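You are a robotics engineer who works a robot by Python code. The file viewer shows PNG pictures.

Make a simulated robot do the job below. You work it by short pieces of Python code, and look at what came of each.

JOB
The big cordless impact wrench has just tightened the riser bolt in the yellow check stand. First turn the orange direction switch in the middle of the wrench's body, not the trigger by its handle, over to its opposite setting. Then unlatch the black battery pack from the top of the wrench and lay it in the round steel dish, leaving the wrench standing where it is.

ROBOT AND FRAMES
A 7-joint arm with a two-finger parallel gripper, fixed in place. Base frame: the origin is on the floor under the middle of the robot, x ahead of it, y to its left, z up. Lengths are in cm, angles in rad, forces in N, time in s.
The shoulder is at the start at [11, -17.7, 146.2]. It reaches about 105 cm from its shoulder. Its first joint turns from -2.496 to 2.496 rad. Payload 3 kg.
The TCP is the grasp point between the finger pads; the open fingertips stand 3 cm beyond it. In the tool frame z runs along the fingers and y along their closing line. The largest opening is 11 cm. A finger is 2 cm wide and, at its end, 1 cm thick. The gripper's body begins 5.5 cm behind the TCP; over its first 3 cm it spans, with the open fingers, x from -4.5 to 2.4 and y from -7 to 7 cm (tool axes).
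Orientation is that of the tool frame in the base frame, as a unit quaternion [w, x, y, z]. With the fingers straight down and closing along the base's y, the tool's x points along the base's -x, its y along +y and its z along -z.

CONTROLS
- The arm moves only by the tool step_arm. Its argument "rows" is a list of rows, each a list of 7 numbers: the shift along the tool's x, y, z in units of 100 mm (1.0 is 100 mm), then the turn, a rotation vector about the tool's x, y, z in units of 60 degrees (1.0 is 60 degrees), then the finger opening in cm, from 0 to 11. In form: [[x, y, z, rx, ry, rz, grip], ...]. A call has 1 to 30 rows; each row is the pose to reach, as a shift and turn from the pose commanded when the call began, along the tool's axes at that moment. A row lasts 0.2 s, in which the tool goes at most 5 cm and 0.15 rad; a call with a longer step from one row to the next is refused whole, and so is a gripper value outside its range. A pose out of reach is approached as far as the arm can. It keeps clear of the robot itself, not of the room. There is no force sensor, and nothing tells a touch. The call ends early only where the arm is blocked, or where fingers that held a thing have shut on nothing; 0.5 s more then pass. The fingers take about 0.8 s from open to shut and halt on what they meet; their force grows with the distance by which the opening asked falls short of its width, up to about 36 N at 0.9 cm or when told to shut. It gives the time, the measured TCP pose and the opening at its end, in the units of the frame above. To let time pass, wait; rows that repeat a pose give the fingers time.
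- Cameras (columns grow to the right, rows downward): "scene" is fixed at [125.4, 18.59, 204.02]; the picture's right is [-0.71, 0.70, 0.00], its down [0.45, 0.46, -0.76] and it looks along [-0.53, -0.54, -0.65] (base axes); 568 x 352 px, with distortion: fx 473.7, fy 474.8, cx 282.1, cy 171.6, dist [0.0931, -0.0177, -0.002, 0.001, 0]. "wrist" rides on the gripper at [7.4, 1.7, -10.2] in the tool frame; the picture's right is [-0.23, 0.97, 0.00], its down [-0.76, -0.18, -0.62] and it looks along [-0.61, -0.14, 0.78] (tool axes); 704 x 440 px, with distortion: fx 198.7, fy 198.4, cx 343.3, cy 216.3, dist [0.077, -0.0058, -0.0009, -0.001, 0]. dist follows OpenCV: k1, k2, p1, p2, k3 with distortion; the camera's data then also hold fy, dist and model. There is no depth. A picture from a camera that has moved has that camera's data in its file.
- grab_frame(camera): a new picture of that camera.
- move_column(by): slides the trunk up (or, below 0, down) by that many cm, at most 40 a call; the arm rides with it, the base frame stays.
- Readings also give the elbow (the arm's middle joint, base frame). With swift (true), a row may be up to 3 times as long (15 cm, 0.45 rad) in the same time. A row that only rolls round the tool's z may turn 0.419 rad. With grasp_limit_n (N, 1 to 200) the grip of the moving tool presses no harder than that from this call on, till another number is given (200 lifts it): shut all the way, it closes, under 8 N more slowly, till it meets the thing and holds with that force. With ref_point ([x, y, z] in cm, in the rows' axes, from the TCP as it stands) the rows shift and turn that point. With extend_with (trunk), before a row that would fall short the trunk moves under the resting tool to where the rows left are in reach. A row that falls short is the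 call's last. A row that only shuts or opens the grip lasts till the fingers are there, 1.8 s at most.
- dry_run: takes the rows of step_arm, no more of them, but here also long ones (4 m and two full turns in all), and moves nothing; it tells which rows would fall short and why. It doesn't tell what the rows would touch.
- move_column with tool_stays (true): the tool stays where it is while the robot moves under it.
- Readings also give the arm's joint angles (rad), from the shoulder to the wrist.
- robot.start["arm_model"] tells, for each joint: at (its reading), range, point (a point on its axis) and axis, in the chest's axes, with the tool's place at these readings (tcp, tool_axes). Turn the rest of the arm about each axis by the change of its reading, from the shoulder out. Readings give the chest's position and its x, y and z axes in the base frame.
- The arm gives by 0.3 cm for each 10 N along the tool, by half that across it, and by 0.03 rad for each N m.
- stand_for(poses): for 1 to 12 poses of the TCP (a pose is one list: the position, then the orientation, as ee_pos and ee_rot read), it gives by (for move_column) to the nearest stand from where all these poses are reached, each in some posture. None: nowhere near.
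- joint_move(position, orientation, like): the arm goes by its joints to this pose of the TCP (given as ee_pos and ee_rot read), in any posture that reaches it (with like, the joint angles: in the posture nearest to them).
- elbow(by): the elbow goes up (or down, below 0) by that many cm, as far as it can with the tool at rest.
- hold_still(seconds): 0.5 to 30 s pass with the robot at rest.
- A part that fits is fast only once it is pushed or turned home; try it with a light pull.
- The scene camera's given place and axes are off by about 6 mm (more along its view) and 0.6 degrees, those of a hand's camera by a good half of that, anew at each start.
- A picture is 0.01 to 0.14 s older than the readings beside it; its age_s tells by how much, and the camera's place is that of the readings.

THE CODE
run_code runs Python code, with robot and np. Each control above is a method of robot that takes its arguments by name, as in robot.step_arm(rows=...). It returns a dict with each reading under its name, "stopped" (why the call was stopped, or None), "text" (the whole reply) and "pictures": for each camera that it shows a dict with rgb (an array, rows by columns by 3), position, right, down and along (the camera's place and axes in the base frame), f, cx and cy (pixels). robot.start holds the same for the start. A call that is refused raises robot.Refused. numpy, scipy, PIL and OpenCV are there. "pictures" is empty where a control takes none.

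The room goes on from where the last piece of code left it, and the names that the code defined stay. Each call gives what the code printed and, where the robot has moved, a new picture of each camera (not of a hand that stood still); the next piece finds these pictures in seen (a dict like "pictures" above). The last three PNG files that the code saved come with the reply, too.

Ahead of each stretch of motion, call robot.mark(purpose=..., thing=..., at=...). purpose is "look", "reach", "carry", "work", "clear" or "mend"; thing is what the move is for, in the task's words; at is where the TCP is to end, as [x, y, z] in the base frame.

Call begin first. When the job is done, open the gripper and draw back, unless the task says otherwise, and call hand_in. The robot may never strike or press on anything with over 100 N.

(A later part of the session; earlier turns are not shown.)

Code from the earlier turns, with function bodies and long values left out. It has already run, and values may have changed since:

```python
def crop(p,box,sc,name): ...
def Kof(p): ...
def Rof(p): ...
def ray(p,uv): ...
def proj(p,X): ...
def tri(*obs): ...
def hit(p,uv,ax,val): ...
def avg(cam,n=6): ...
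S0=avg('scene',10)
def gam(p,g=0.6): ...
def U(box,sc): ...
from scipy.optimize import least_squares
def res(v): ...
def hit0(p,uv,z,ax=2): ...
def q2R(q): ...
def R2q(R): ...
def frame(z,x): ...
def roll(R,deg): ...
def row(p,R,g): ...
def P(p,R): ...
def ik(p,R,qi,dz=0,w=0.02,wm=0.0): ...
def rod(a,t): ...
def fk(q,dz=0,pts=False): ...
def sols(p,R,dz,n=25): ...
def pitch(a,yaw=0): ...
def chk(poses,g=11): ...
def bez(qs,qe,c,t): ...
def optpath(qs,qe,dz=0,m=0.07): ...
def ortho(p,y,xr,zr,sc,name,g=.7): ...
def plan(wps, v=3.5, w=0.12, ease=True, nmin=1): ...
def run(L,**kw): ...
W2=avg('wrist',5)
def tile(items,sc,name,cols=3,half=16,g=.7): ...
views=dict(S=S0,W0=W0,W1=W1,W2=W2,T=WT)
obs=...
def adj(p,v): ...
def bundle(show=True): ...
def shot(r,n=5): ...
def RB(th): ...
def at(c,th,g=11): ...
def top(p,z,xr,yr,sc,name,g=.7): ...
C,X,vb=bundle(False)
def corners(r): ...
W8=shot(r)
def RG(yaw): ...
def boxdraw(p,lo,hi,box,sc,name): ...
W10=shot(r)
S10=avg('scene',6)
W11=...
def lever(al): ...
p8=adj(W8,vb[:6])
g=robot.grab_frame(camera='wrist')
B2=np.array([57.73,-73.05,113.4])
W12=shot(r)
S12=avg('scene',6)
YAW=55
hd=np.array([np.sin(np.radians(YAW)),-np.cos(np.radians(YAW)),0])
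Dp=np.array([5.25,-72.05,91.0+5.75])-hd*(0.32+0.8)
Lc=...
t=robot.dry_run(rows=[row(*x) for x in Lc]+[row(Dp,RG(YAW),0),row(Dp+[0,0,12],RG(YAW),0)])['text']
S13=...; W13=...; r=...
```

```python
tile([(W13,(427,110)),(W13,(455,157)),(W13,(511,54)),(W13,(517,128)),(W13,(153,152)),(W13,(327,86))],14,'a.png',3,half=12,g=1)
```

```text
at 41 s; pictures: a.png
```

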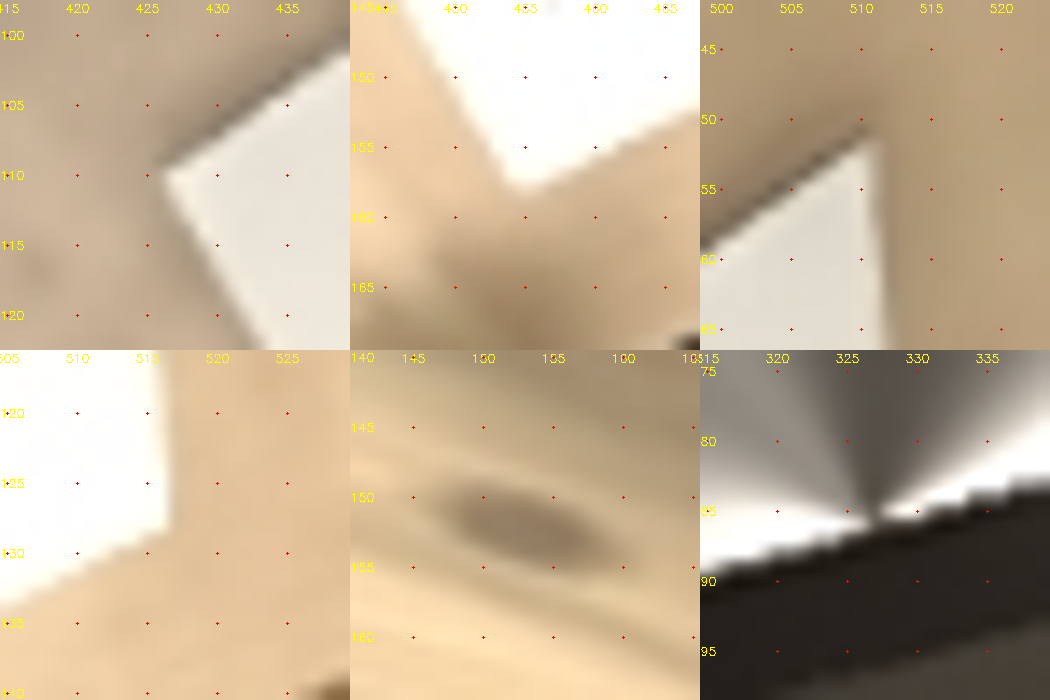

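```python
views['W13']=W13
for n,uv in dict(c2=(425.9,109.7),c1=(454.5,158.7),c4=(511,51),c3=(516.8,128.4),dish=(326.9,86.0)).items(): obs[n]['W13']=uv
obs.pop('tc',None)
C,X,vb=bundle(False)
for n in('c1','c2','c3','c4','spot','sp4','sp5','dish','batR'): print(n,X[n])
p=C['W13'];u13=U((220,0),5);Dc=X['dish']
fl=[u13(*q) for q in[(222,515),(170,390),(160,260),(195,110),(258,8),(755,5),(830,100),(877,280),(862,420),(830,475)]]
print([round(float(np.linalg.norm(hit0(p,q,Dc[2])-Dc)),2) for q in fl])
rm=[u13(*q) for q in[(150,630),(80,490),(55,330),(95,145),(185,5),(855,5),(945,150),(993,330),(965,500),(865,665)]]
rr=least_squares(lambda v:[np.hypot(*(hit0(p,q,v[0])[:2]-Dc[:2]))-v[1] for q in rm],[94,8]);print(rr.x,rr.fun)
# pack foot in the seated frame
p10=adj(W10,vb[:6])
for z in (107.7,108.0,108.3):
    print(z,[hit(p10,u13(*q),2,z) for q in[(235,511),(705,384),(192,552),(755,385)]])
print('lip',[hit(p10,u13(*q),2,109.65) for q in[(162,583),(800,418)]])
```

```text
rms 0.5466155856466324 2.4671006537823814 w [ 0.38  0.4  -0.31] [0.04 0.14 0.03] s [0.3  0.19 0.42] [ 0.01 -0.32 -0.16] [1.   2.98 0.08]
[[ 0.   -0.   -0.    0.03  0.01 -0.02]
 [-0.08  0.01 -0.05  0.02 -0.02 -0.06]
 [-0.01  0.01  0.04 -0.04 -0.08 -0.05]
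 [-0.03  0.01 -0.01 -0.03 -0.05 -0.  ]
 [ 0.   -0.05 -0.04  0.08 -0.07  0.04]
 [ 0.06  0.01  0.02 -0.04  0.08  0.11]
 [-0.01  0.01  0.01 -0.    0.01 -0.05]]
c1 [ 29.2  -68.33  90.25]
c2 [ 16.46 -67.21  90.27]
c3 [ 29.86 -60.77  90.3 ]
c4 [ 17.16 -59.64  90.25]
spot [ 14.66 -81.67  90.11]
sp4 [ 13.96 -57.76  89.91]
sp5 [-13.02 -82.25  90.1 ]
dish [  5.25 -71.91  91.26]
batR [ 53.12 -69.61 110.49]
[6.29, 6.29, 6.25, 6.26, 6.28, 6.24, 6.29, 6.24, 6.21, 5.94]
[94.06  7.41] [ 0.11  0.04  0.02 -0.01 -0.01 -0.02 -0.07  0.03  0.   -0.11]
107.7 [array([ 53.93, -76.02, 107.7 ]), array([ 53.96, -70.36, 107.7 ]), array([ 54.27, -76.8 , 107.7 ]), array([ 54.13, -69.81, 107.7 ])]
108.0 [array([ 53.73, -75.9 , 108.  ]), array([ 53.77, -70.38, 108.  ]), array([ 54.06, -76.65, 108.  ]), array([ 53.93, -69.84, 108.  ])]
108.3 [array([ 53.54, -75.77, 108.3 ]), array([ 53.57, -70.4 , 108.3 ]), array([ 53.86, -76.51, 108.3 ]), array([ 53.73, -69.88, 108.3 ])]
lip [array([ 53.18, -76.34, 109.65]), array([ 53.25, -69.62, 109.65])]
at 41 s; pictures: none, as the robot has not moved
```

```python
Dp=np.array([5.25,-71.91,96.75])-hd*(0.32+0.5)
robot.mark(purpose="carry",thing="black battery pack",at=[float(v) for v in Dp])
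r=run([(Dp+[0,0,h],RG(YAW),0.0) for h in(6.3,4.5,2.9,1.7,0.9,0.35,0)])
W14=shot(r);S14=avg('scene',6)
crop(gam(W14,.7),(180,0,480,240),4,'a.png');crop(np.hstack([gam(S13,.8)[100:170,310:375],gam(S14,.8)[100:170,310:375]]),(0,0,130,70),11,'b.png')
```

```text
time_s: 43.3
ee_pos: [4.62, -71.48, 96.87]
ee_rot: [0.232, 0.29, 0.926, -0.07]
gripper_width: 6.77
joint angles: [1.513, 0.161, 0.518, 0.393, 1.422, -0.574, -0.784]
elbow: [-7.5, -43.92, 112.73]
joints allow a turn about the tool's z of: [3.84, -2.094]
trunk travel left (down, up): [-77.9, 11.1]
chest position: [-0.14, -0.59, 138.77]
chest axes: [[1.0, 0.0004, 0.0004], [-0.0004, 1.0, 0.0038], [-0.0004, -0.0038, 1.0]]
err [ 0.04 -0.04  0.12] [ 0.21 -0.2   0.29]
at 43 s; pictures: scene, wrist, a.png, b.png
```

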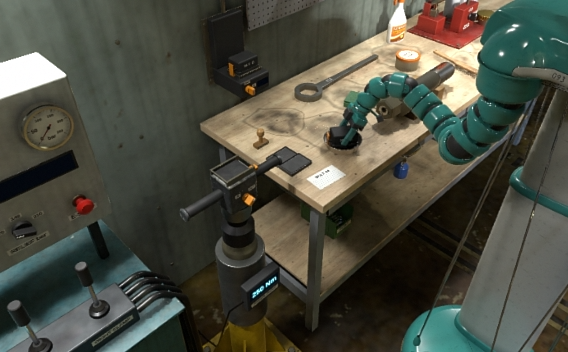

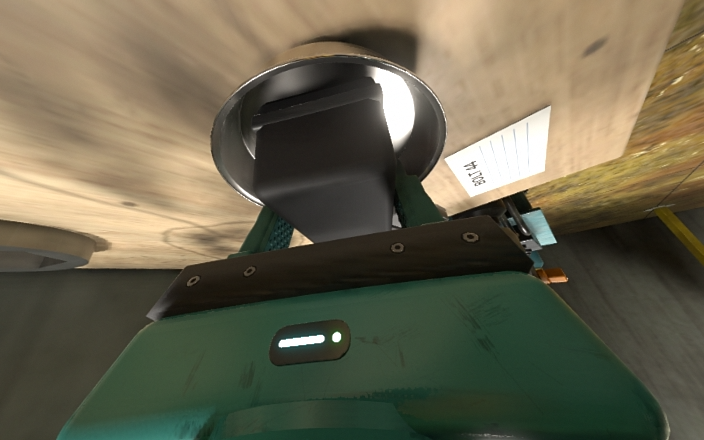

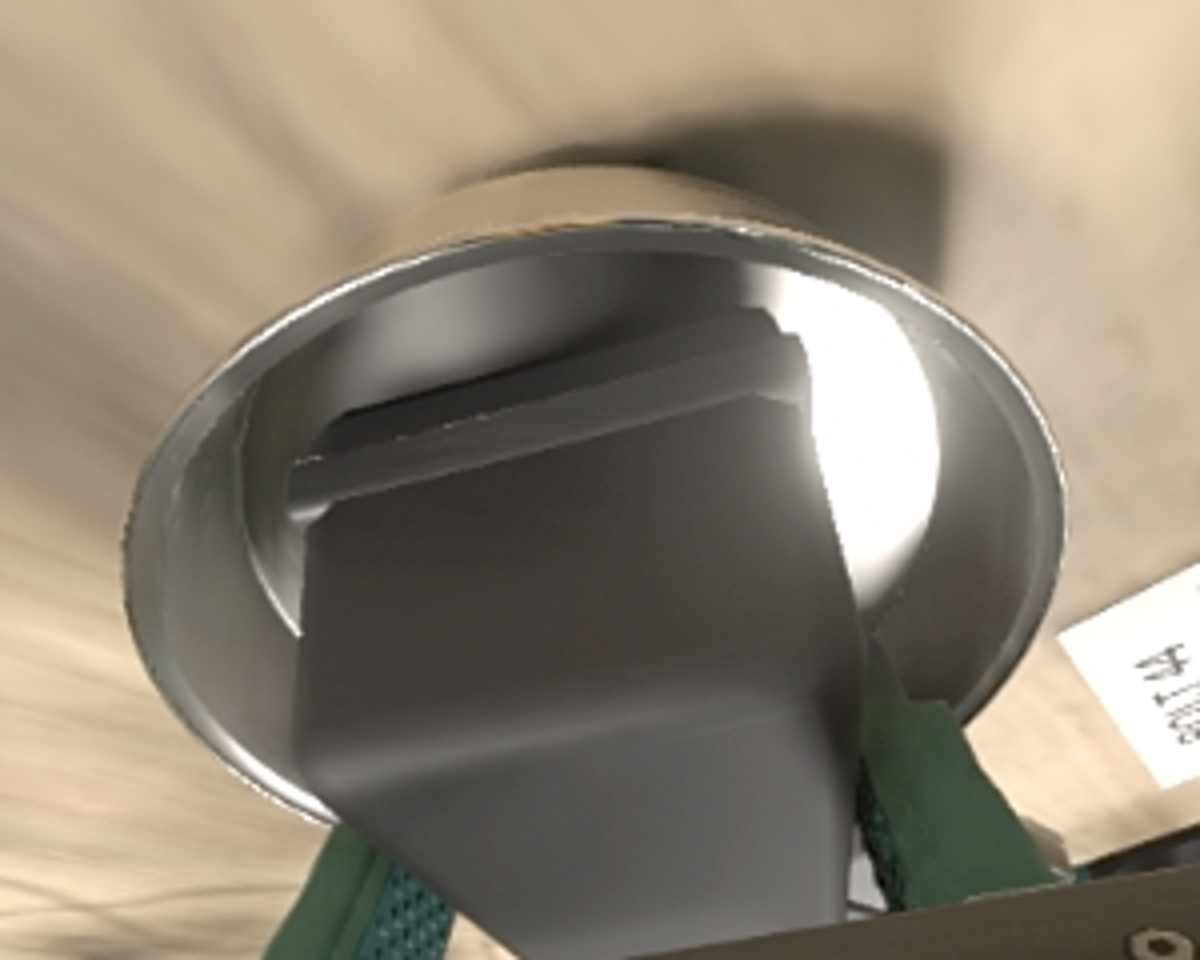

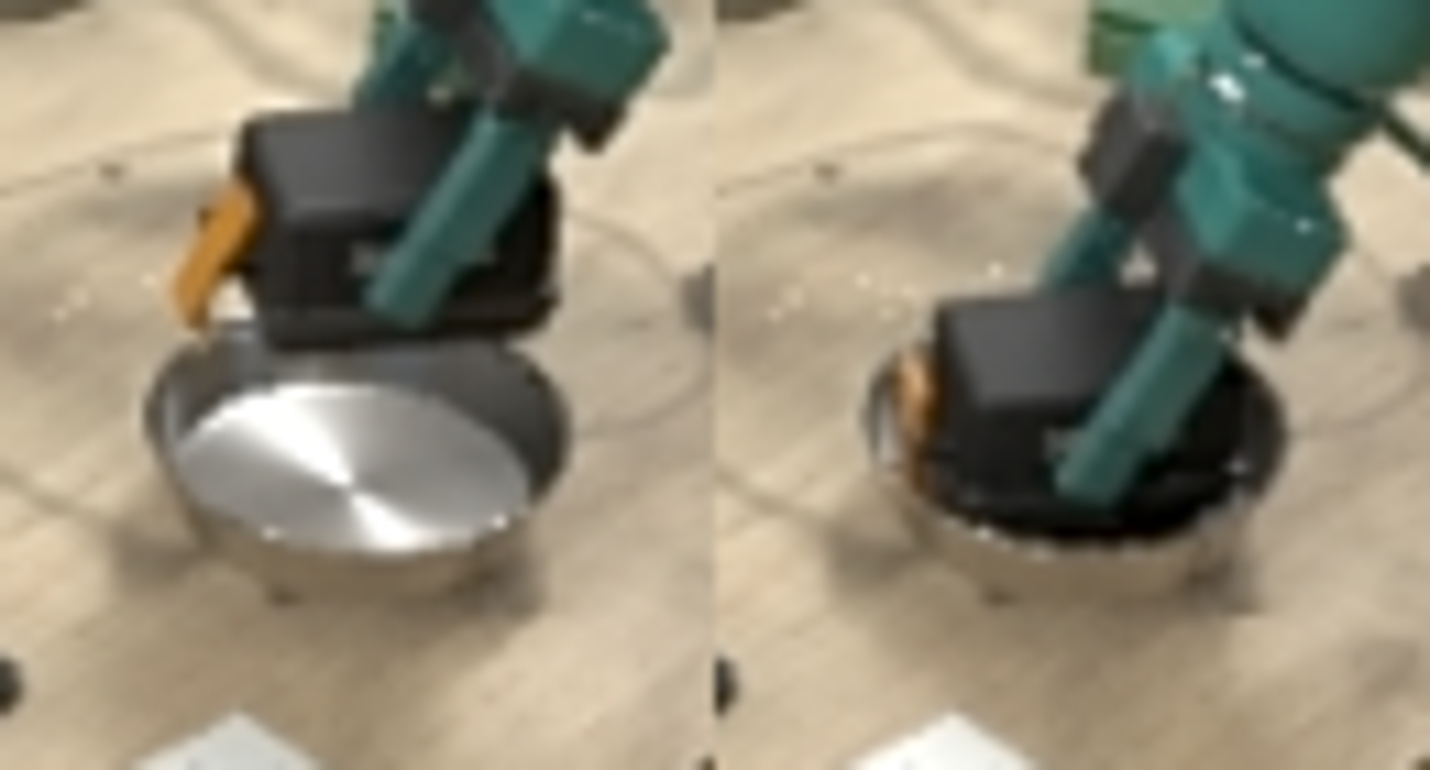

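```python
r=run([(Dp+[0,0,-0.12],RG(YAW),0.0)])
De=Dp+[0,0,13]-hd*1.5
robot.mark(purpose="clear",thing="black battery pack",at=[float(v) for v in De])
Lr=[(Dp+[0,0,-0.12],RG(YAW),9.2)]+[(p,R,9.2) for p,R,g in plan([(Dp+[0,0,5],RG(YAW),9.2),(De,RG(YAW),9.2)],v=2.6)]
t=robot.dry_run(rows=[row(*x) for x in Lr])['text'];print(t)
if t.startswith('every') and r['ee_pos'][2]>96.7:
    r=run(Lr);W15=shot(r);S15=avg('scene',6)
    crop(gam(W15,.7),(180,0,480,240),4,'a.png');crop(gam(S15,.7),(170,100,390,250),6,'b.png')
```

```text
time_s: 43.8
ee_pos: [4.7, -71.42, 96.7]
ee_rot: [0.231, 0.292, 0.925, -0.07]
gripper_width: 6.77
joint angles: [1.511, 0.159, 0.518, 0.393, 1.421, -0.572, -0.784]
elbow: [-7.68, -43.98, 112.55]
joints allow a turn about the tool's z of: [3.84, -2.094]
trunk travel left (down, up): [-77.9, 11.1]
chest position: [-0.13, -0.58, 138.77]
chest axes: [[1.0, 0.0, 0.0003], [0.0, 1.0, 0.0037], [-0.0003, -0.0037, 1.0]]
err [0.12 0.02 0.07] [ 0.29 -0.13  0.04]
every row is in reach
at 44 s; pictures: scene, wrist
```

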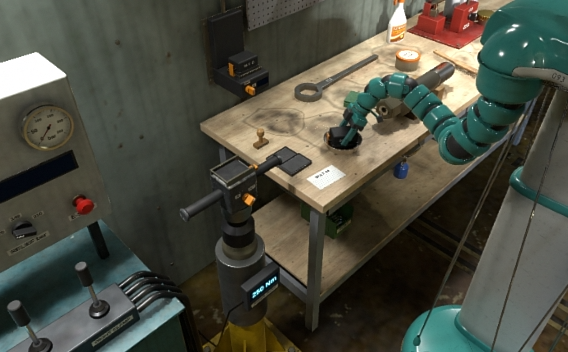

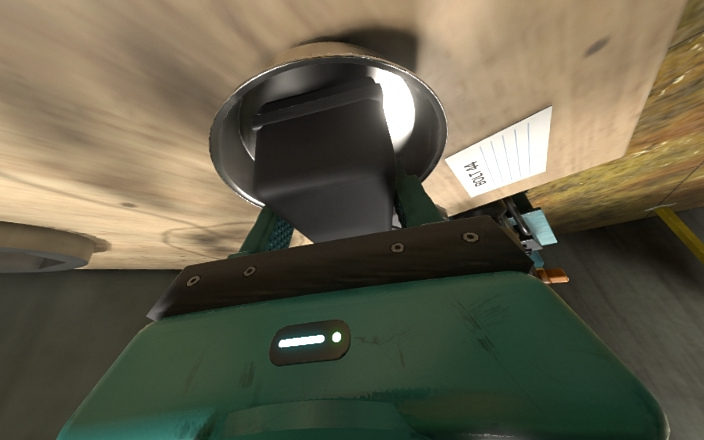

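```python
robot.mark(purpose="carry",thing="black battery pack",at=[float(v) for v in Dp+[0,0,-0.6]])
r=run([(Dp+[0,0,-0.38],RG(YAW),0.0),(Dp+[0,0,-0.6],RG(YAW),0.0)])
```

```text
time_s: 44.3
ee_pos: [4.63, -71.37, 96.7]
ee_rot: [0.234, 0.292, 0.925, -0.07]
gripper_width: 6.77
joint angles: [1.508, 0.161, 0.517, 0.389, 1.417, -0.572, -0.791]
elbow: [-7.69, -43.81, 112.48]
joints allow a turn about the tool's z of: [3.84, -2.094]
trunk travel left (down, up): [-77.9, 11.1]
chest position: [-0.06, -0.31, 138.82]
chest axes: [[1.0, -0.0001, 0.0004], [0.0001, 1.0, 0.0028], [-0.0004, -0.0028, 1.0]]
err [0.05 0.07 0.55] [ 0.18 -0.45  0.06]
at 44 s; pictures: scene, wrist
```

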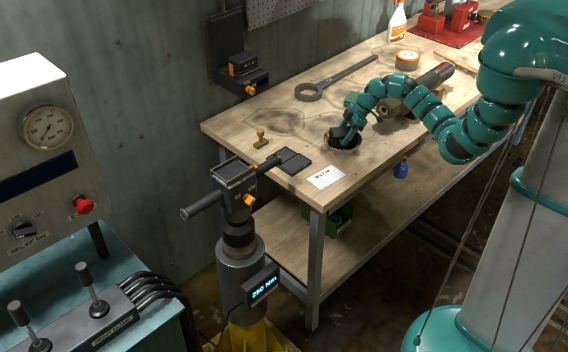

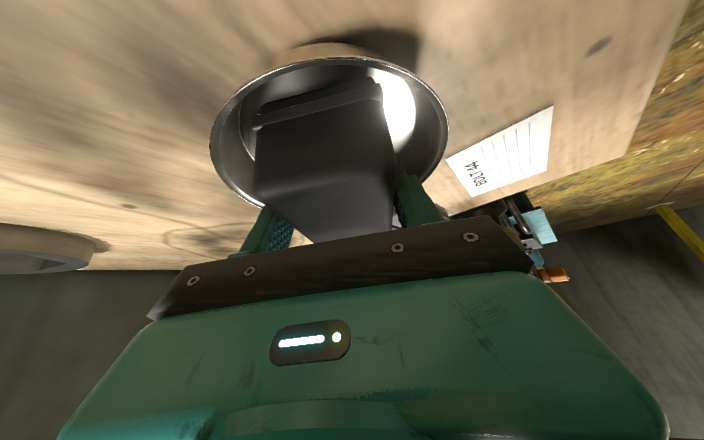

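```python
robot.mark(purpose="clear",thing="black battery pack",at=[float(v) for v in De])
pr=np.array([4.62,-71.40,96.65])
Lr=[(pr,RG(YAW),0.0),(pr,RG(YAW),9.2)]+[(pr+[0,0,h]-hd*b,RG(YAW),g) for h,b,g in[(.7,0,9.2),(2.4,0,9.2),(5,.2,9.2),(8,.6,11),(10.8,1.1,11),(12.6,1.4,11),(13.3,1.5,11)]]
r=run(Lr);W15=shot(r);S15=avg('scene',6)
crop(gam(W15,.7),(180,0,480,240),4,'a.png');crop(gam(S15,.7),(170,100,390,250),6,'b.png')
d=np.abs(S15['rgb'].astype(int)-S0['rgb']).astype(np.uint8);crop(np.clip(d.astype(int)*3,0,255).astype(np.uint8),(0,0,568,352),2.2,'c.png')
```

```text
time_s: 46.9
ee_pos: [3.31, -70.48, 109.93]
ee_rot: [0.231, 0.292, 0.925, -0.074]
gripper_width: 11.0
joint angles: [1.648, 0.244, 0.531, 0.433, 1.59, -0.665, -0.606]
elbow: [-10.37, -45.36, 120.24]
joints allow a turn about the tool's z of: [3.665, -2.269]
trunk travel left (down, up): [-77.9, 11.1]
chest position: [-0.07, -0.32, 138.8]
chest axes: [[1.0, 0.0, 0.0005], [0.0, 1.0, 0.0029], [-0.0005, -0.0029, 1.0]]
err [-0.08  0.06 -0.02] [-0.14  0.   -0.07]
at 47 s; pictures: scene, wrist, a.png, b.png, c.png
```

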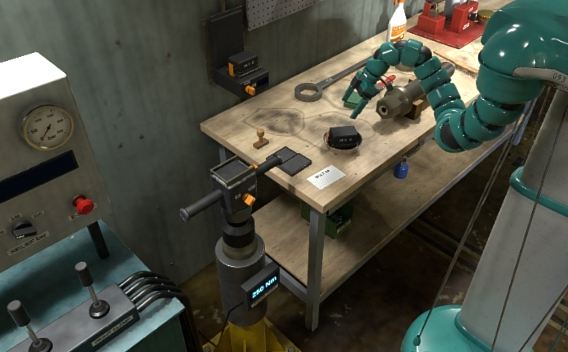

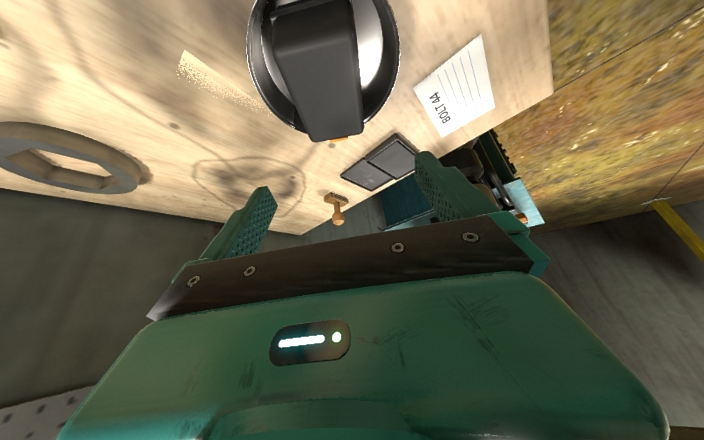

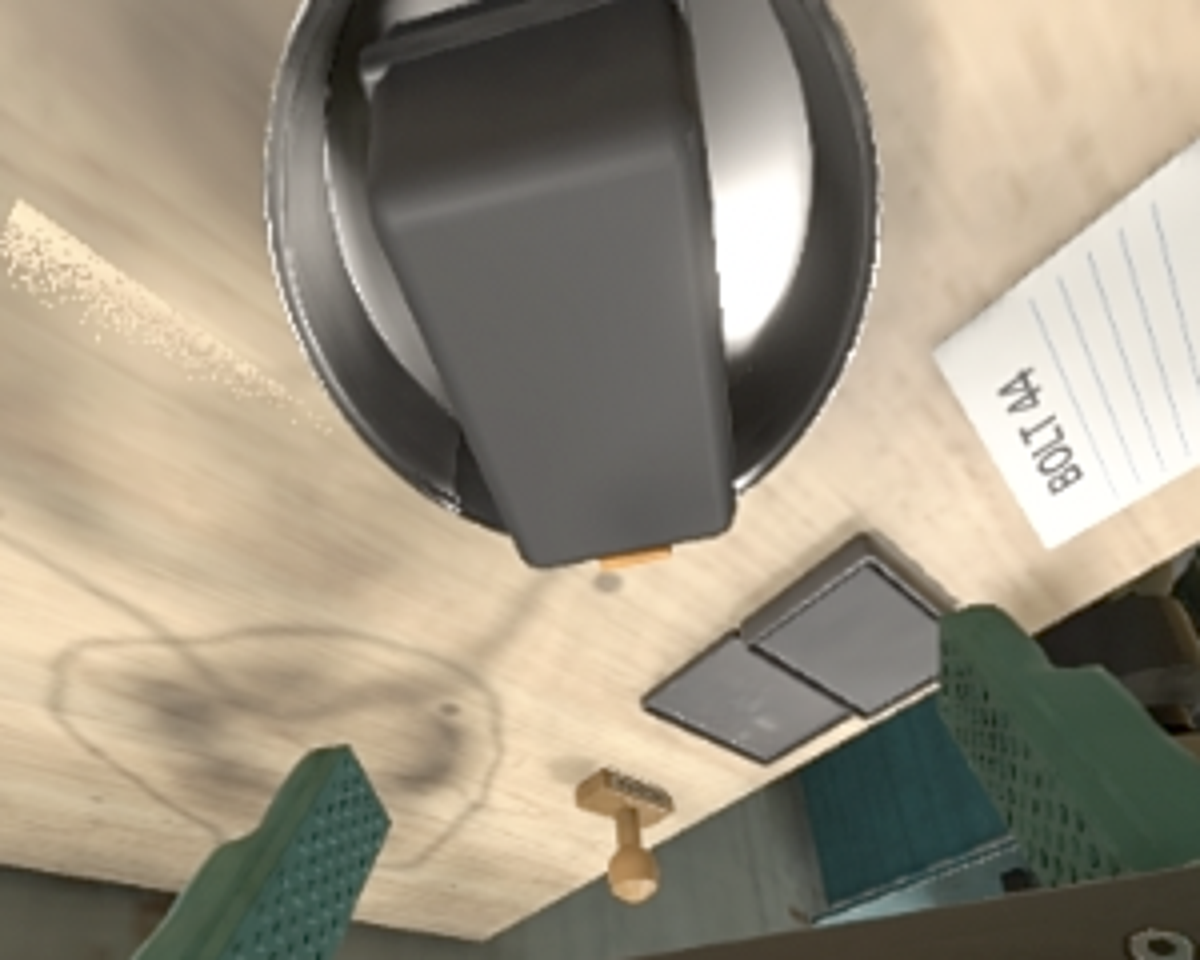

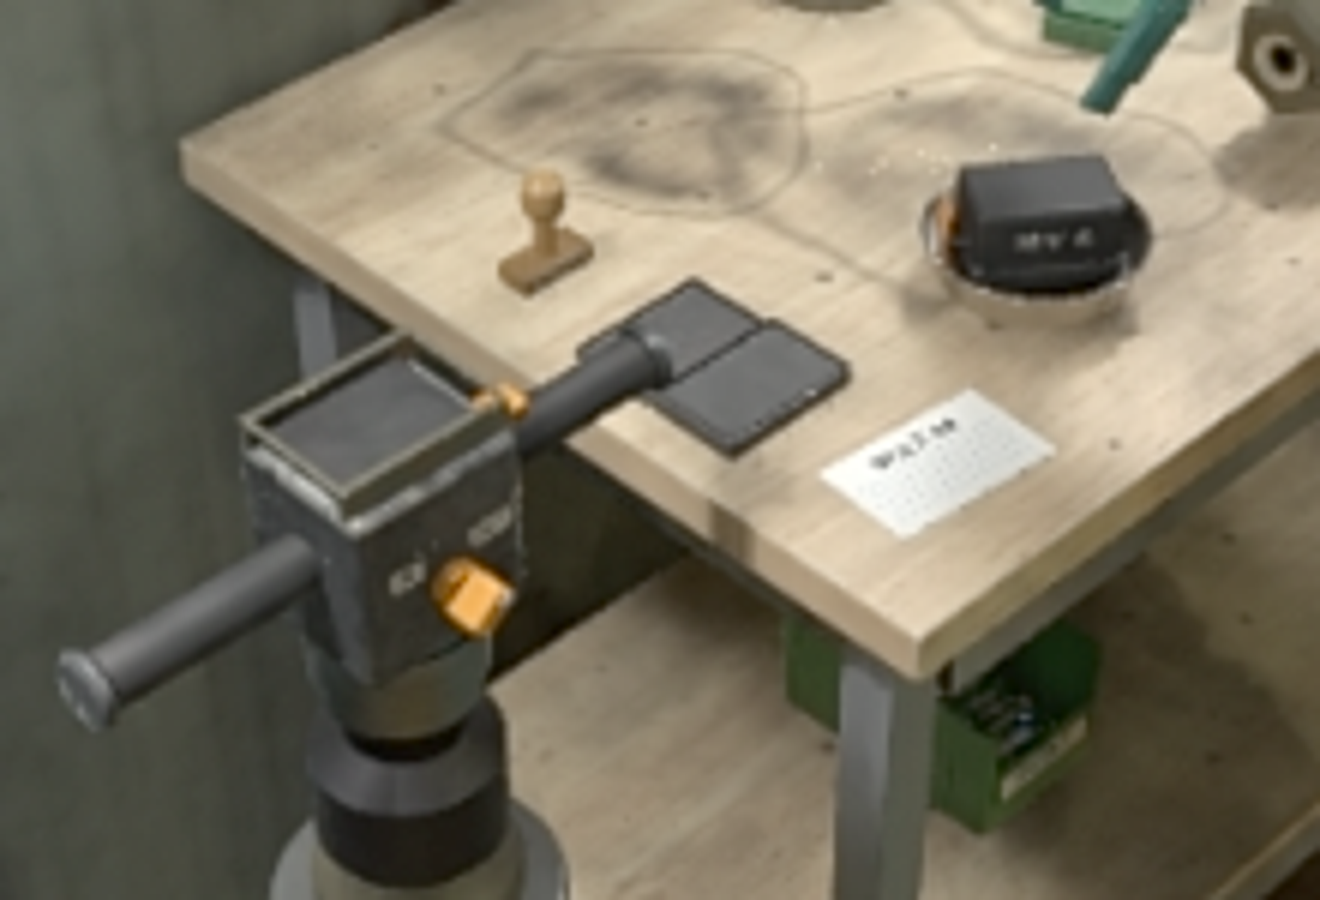

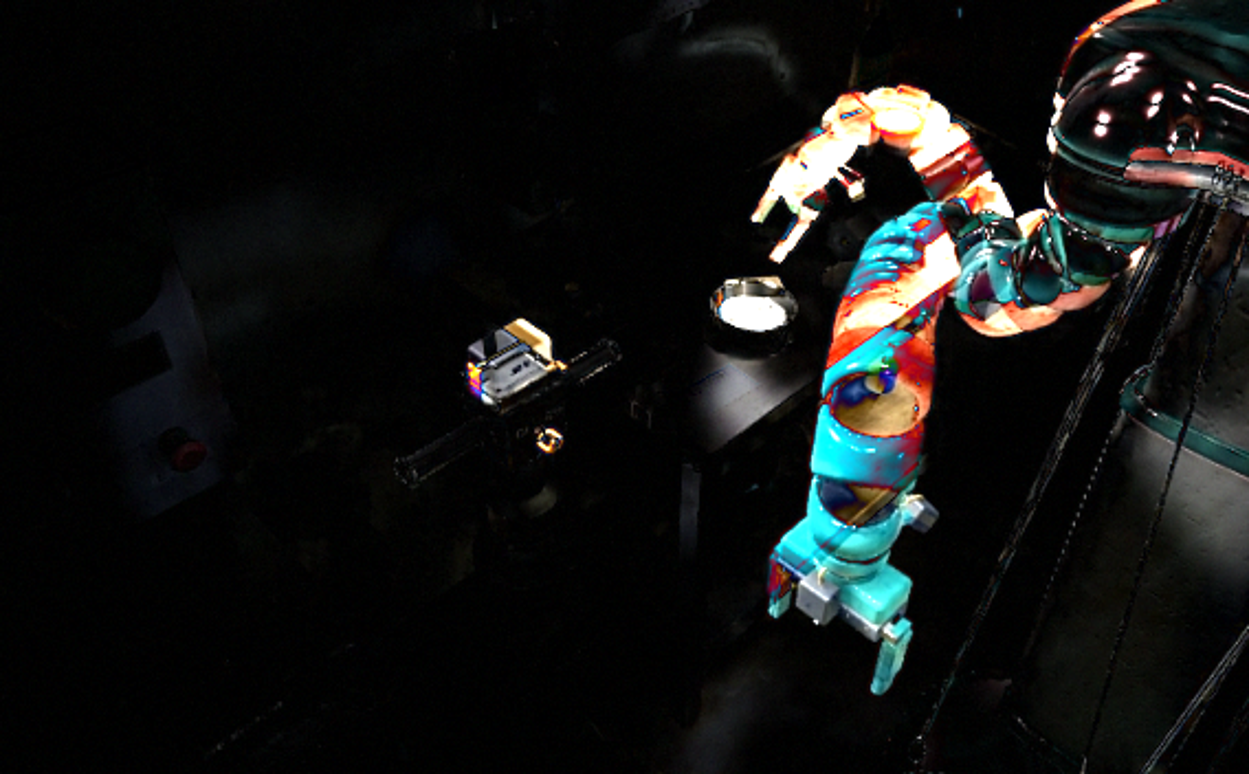

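Request:
hand_in()

```text
Handed in.
```

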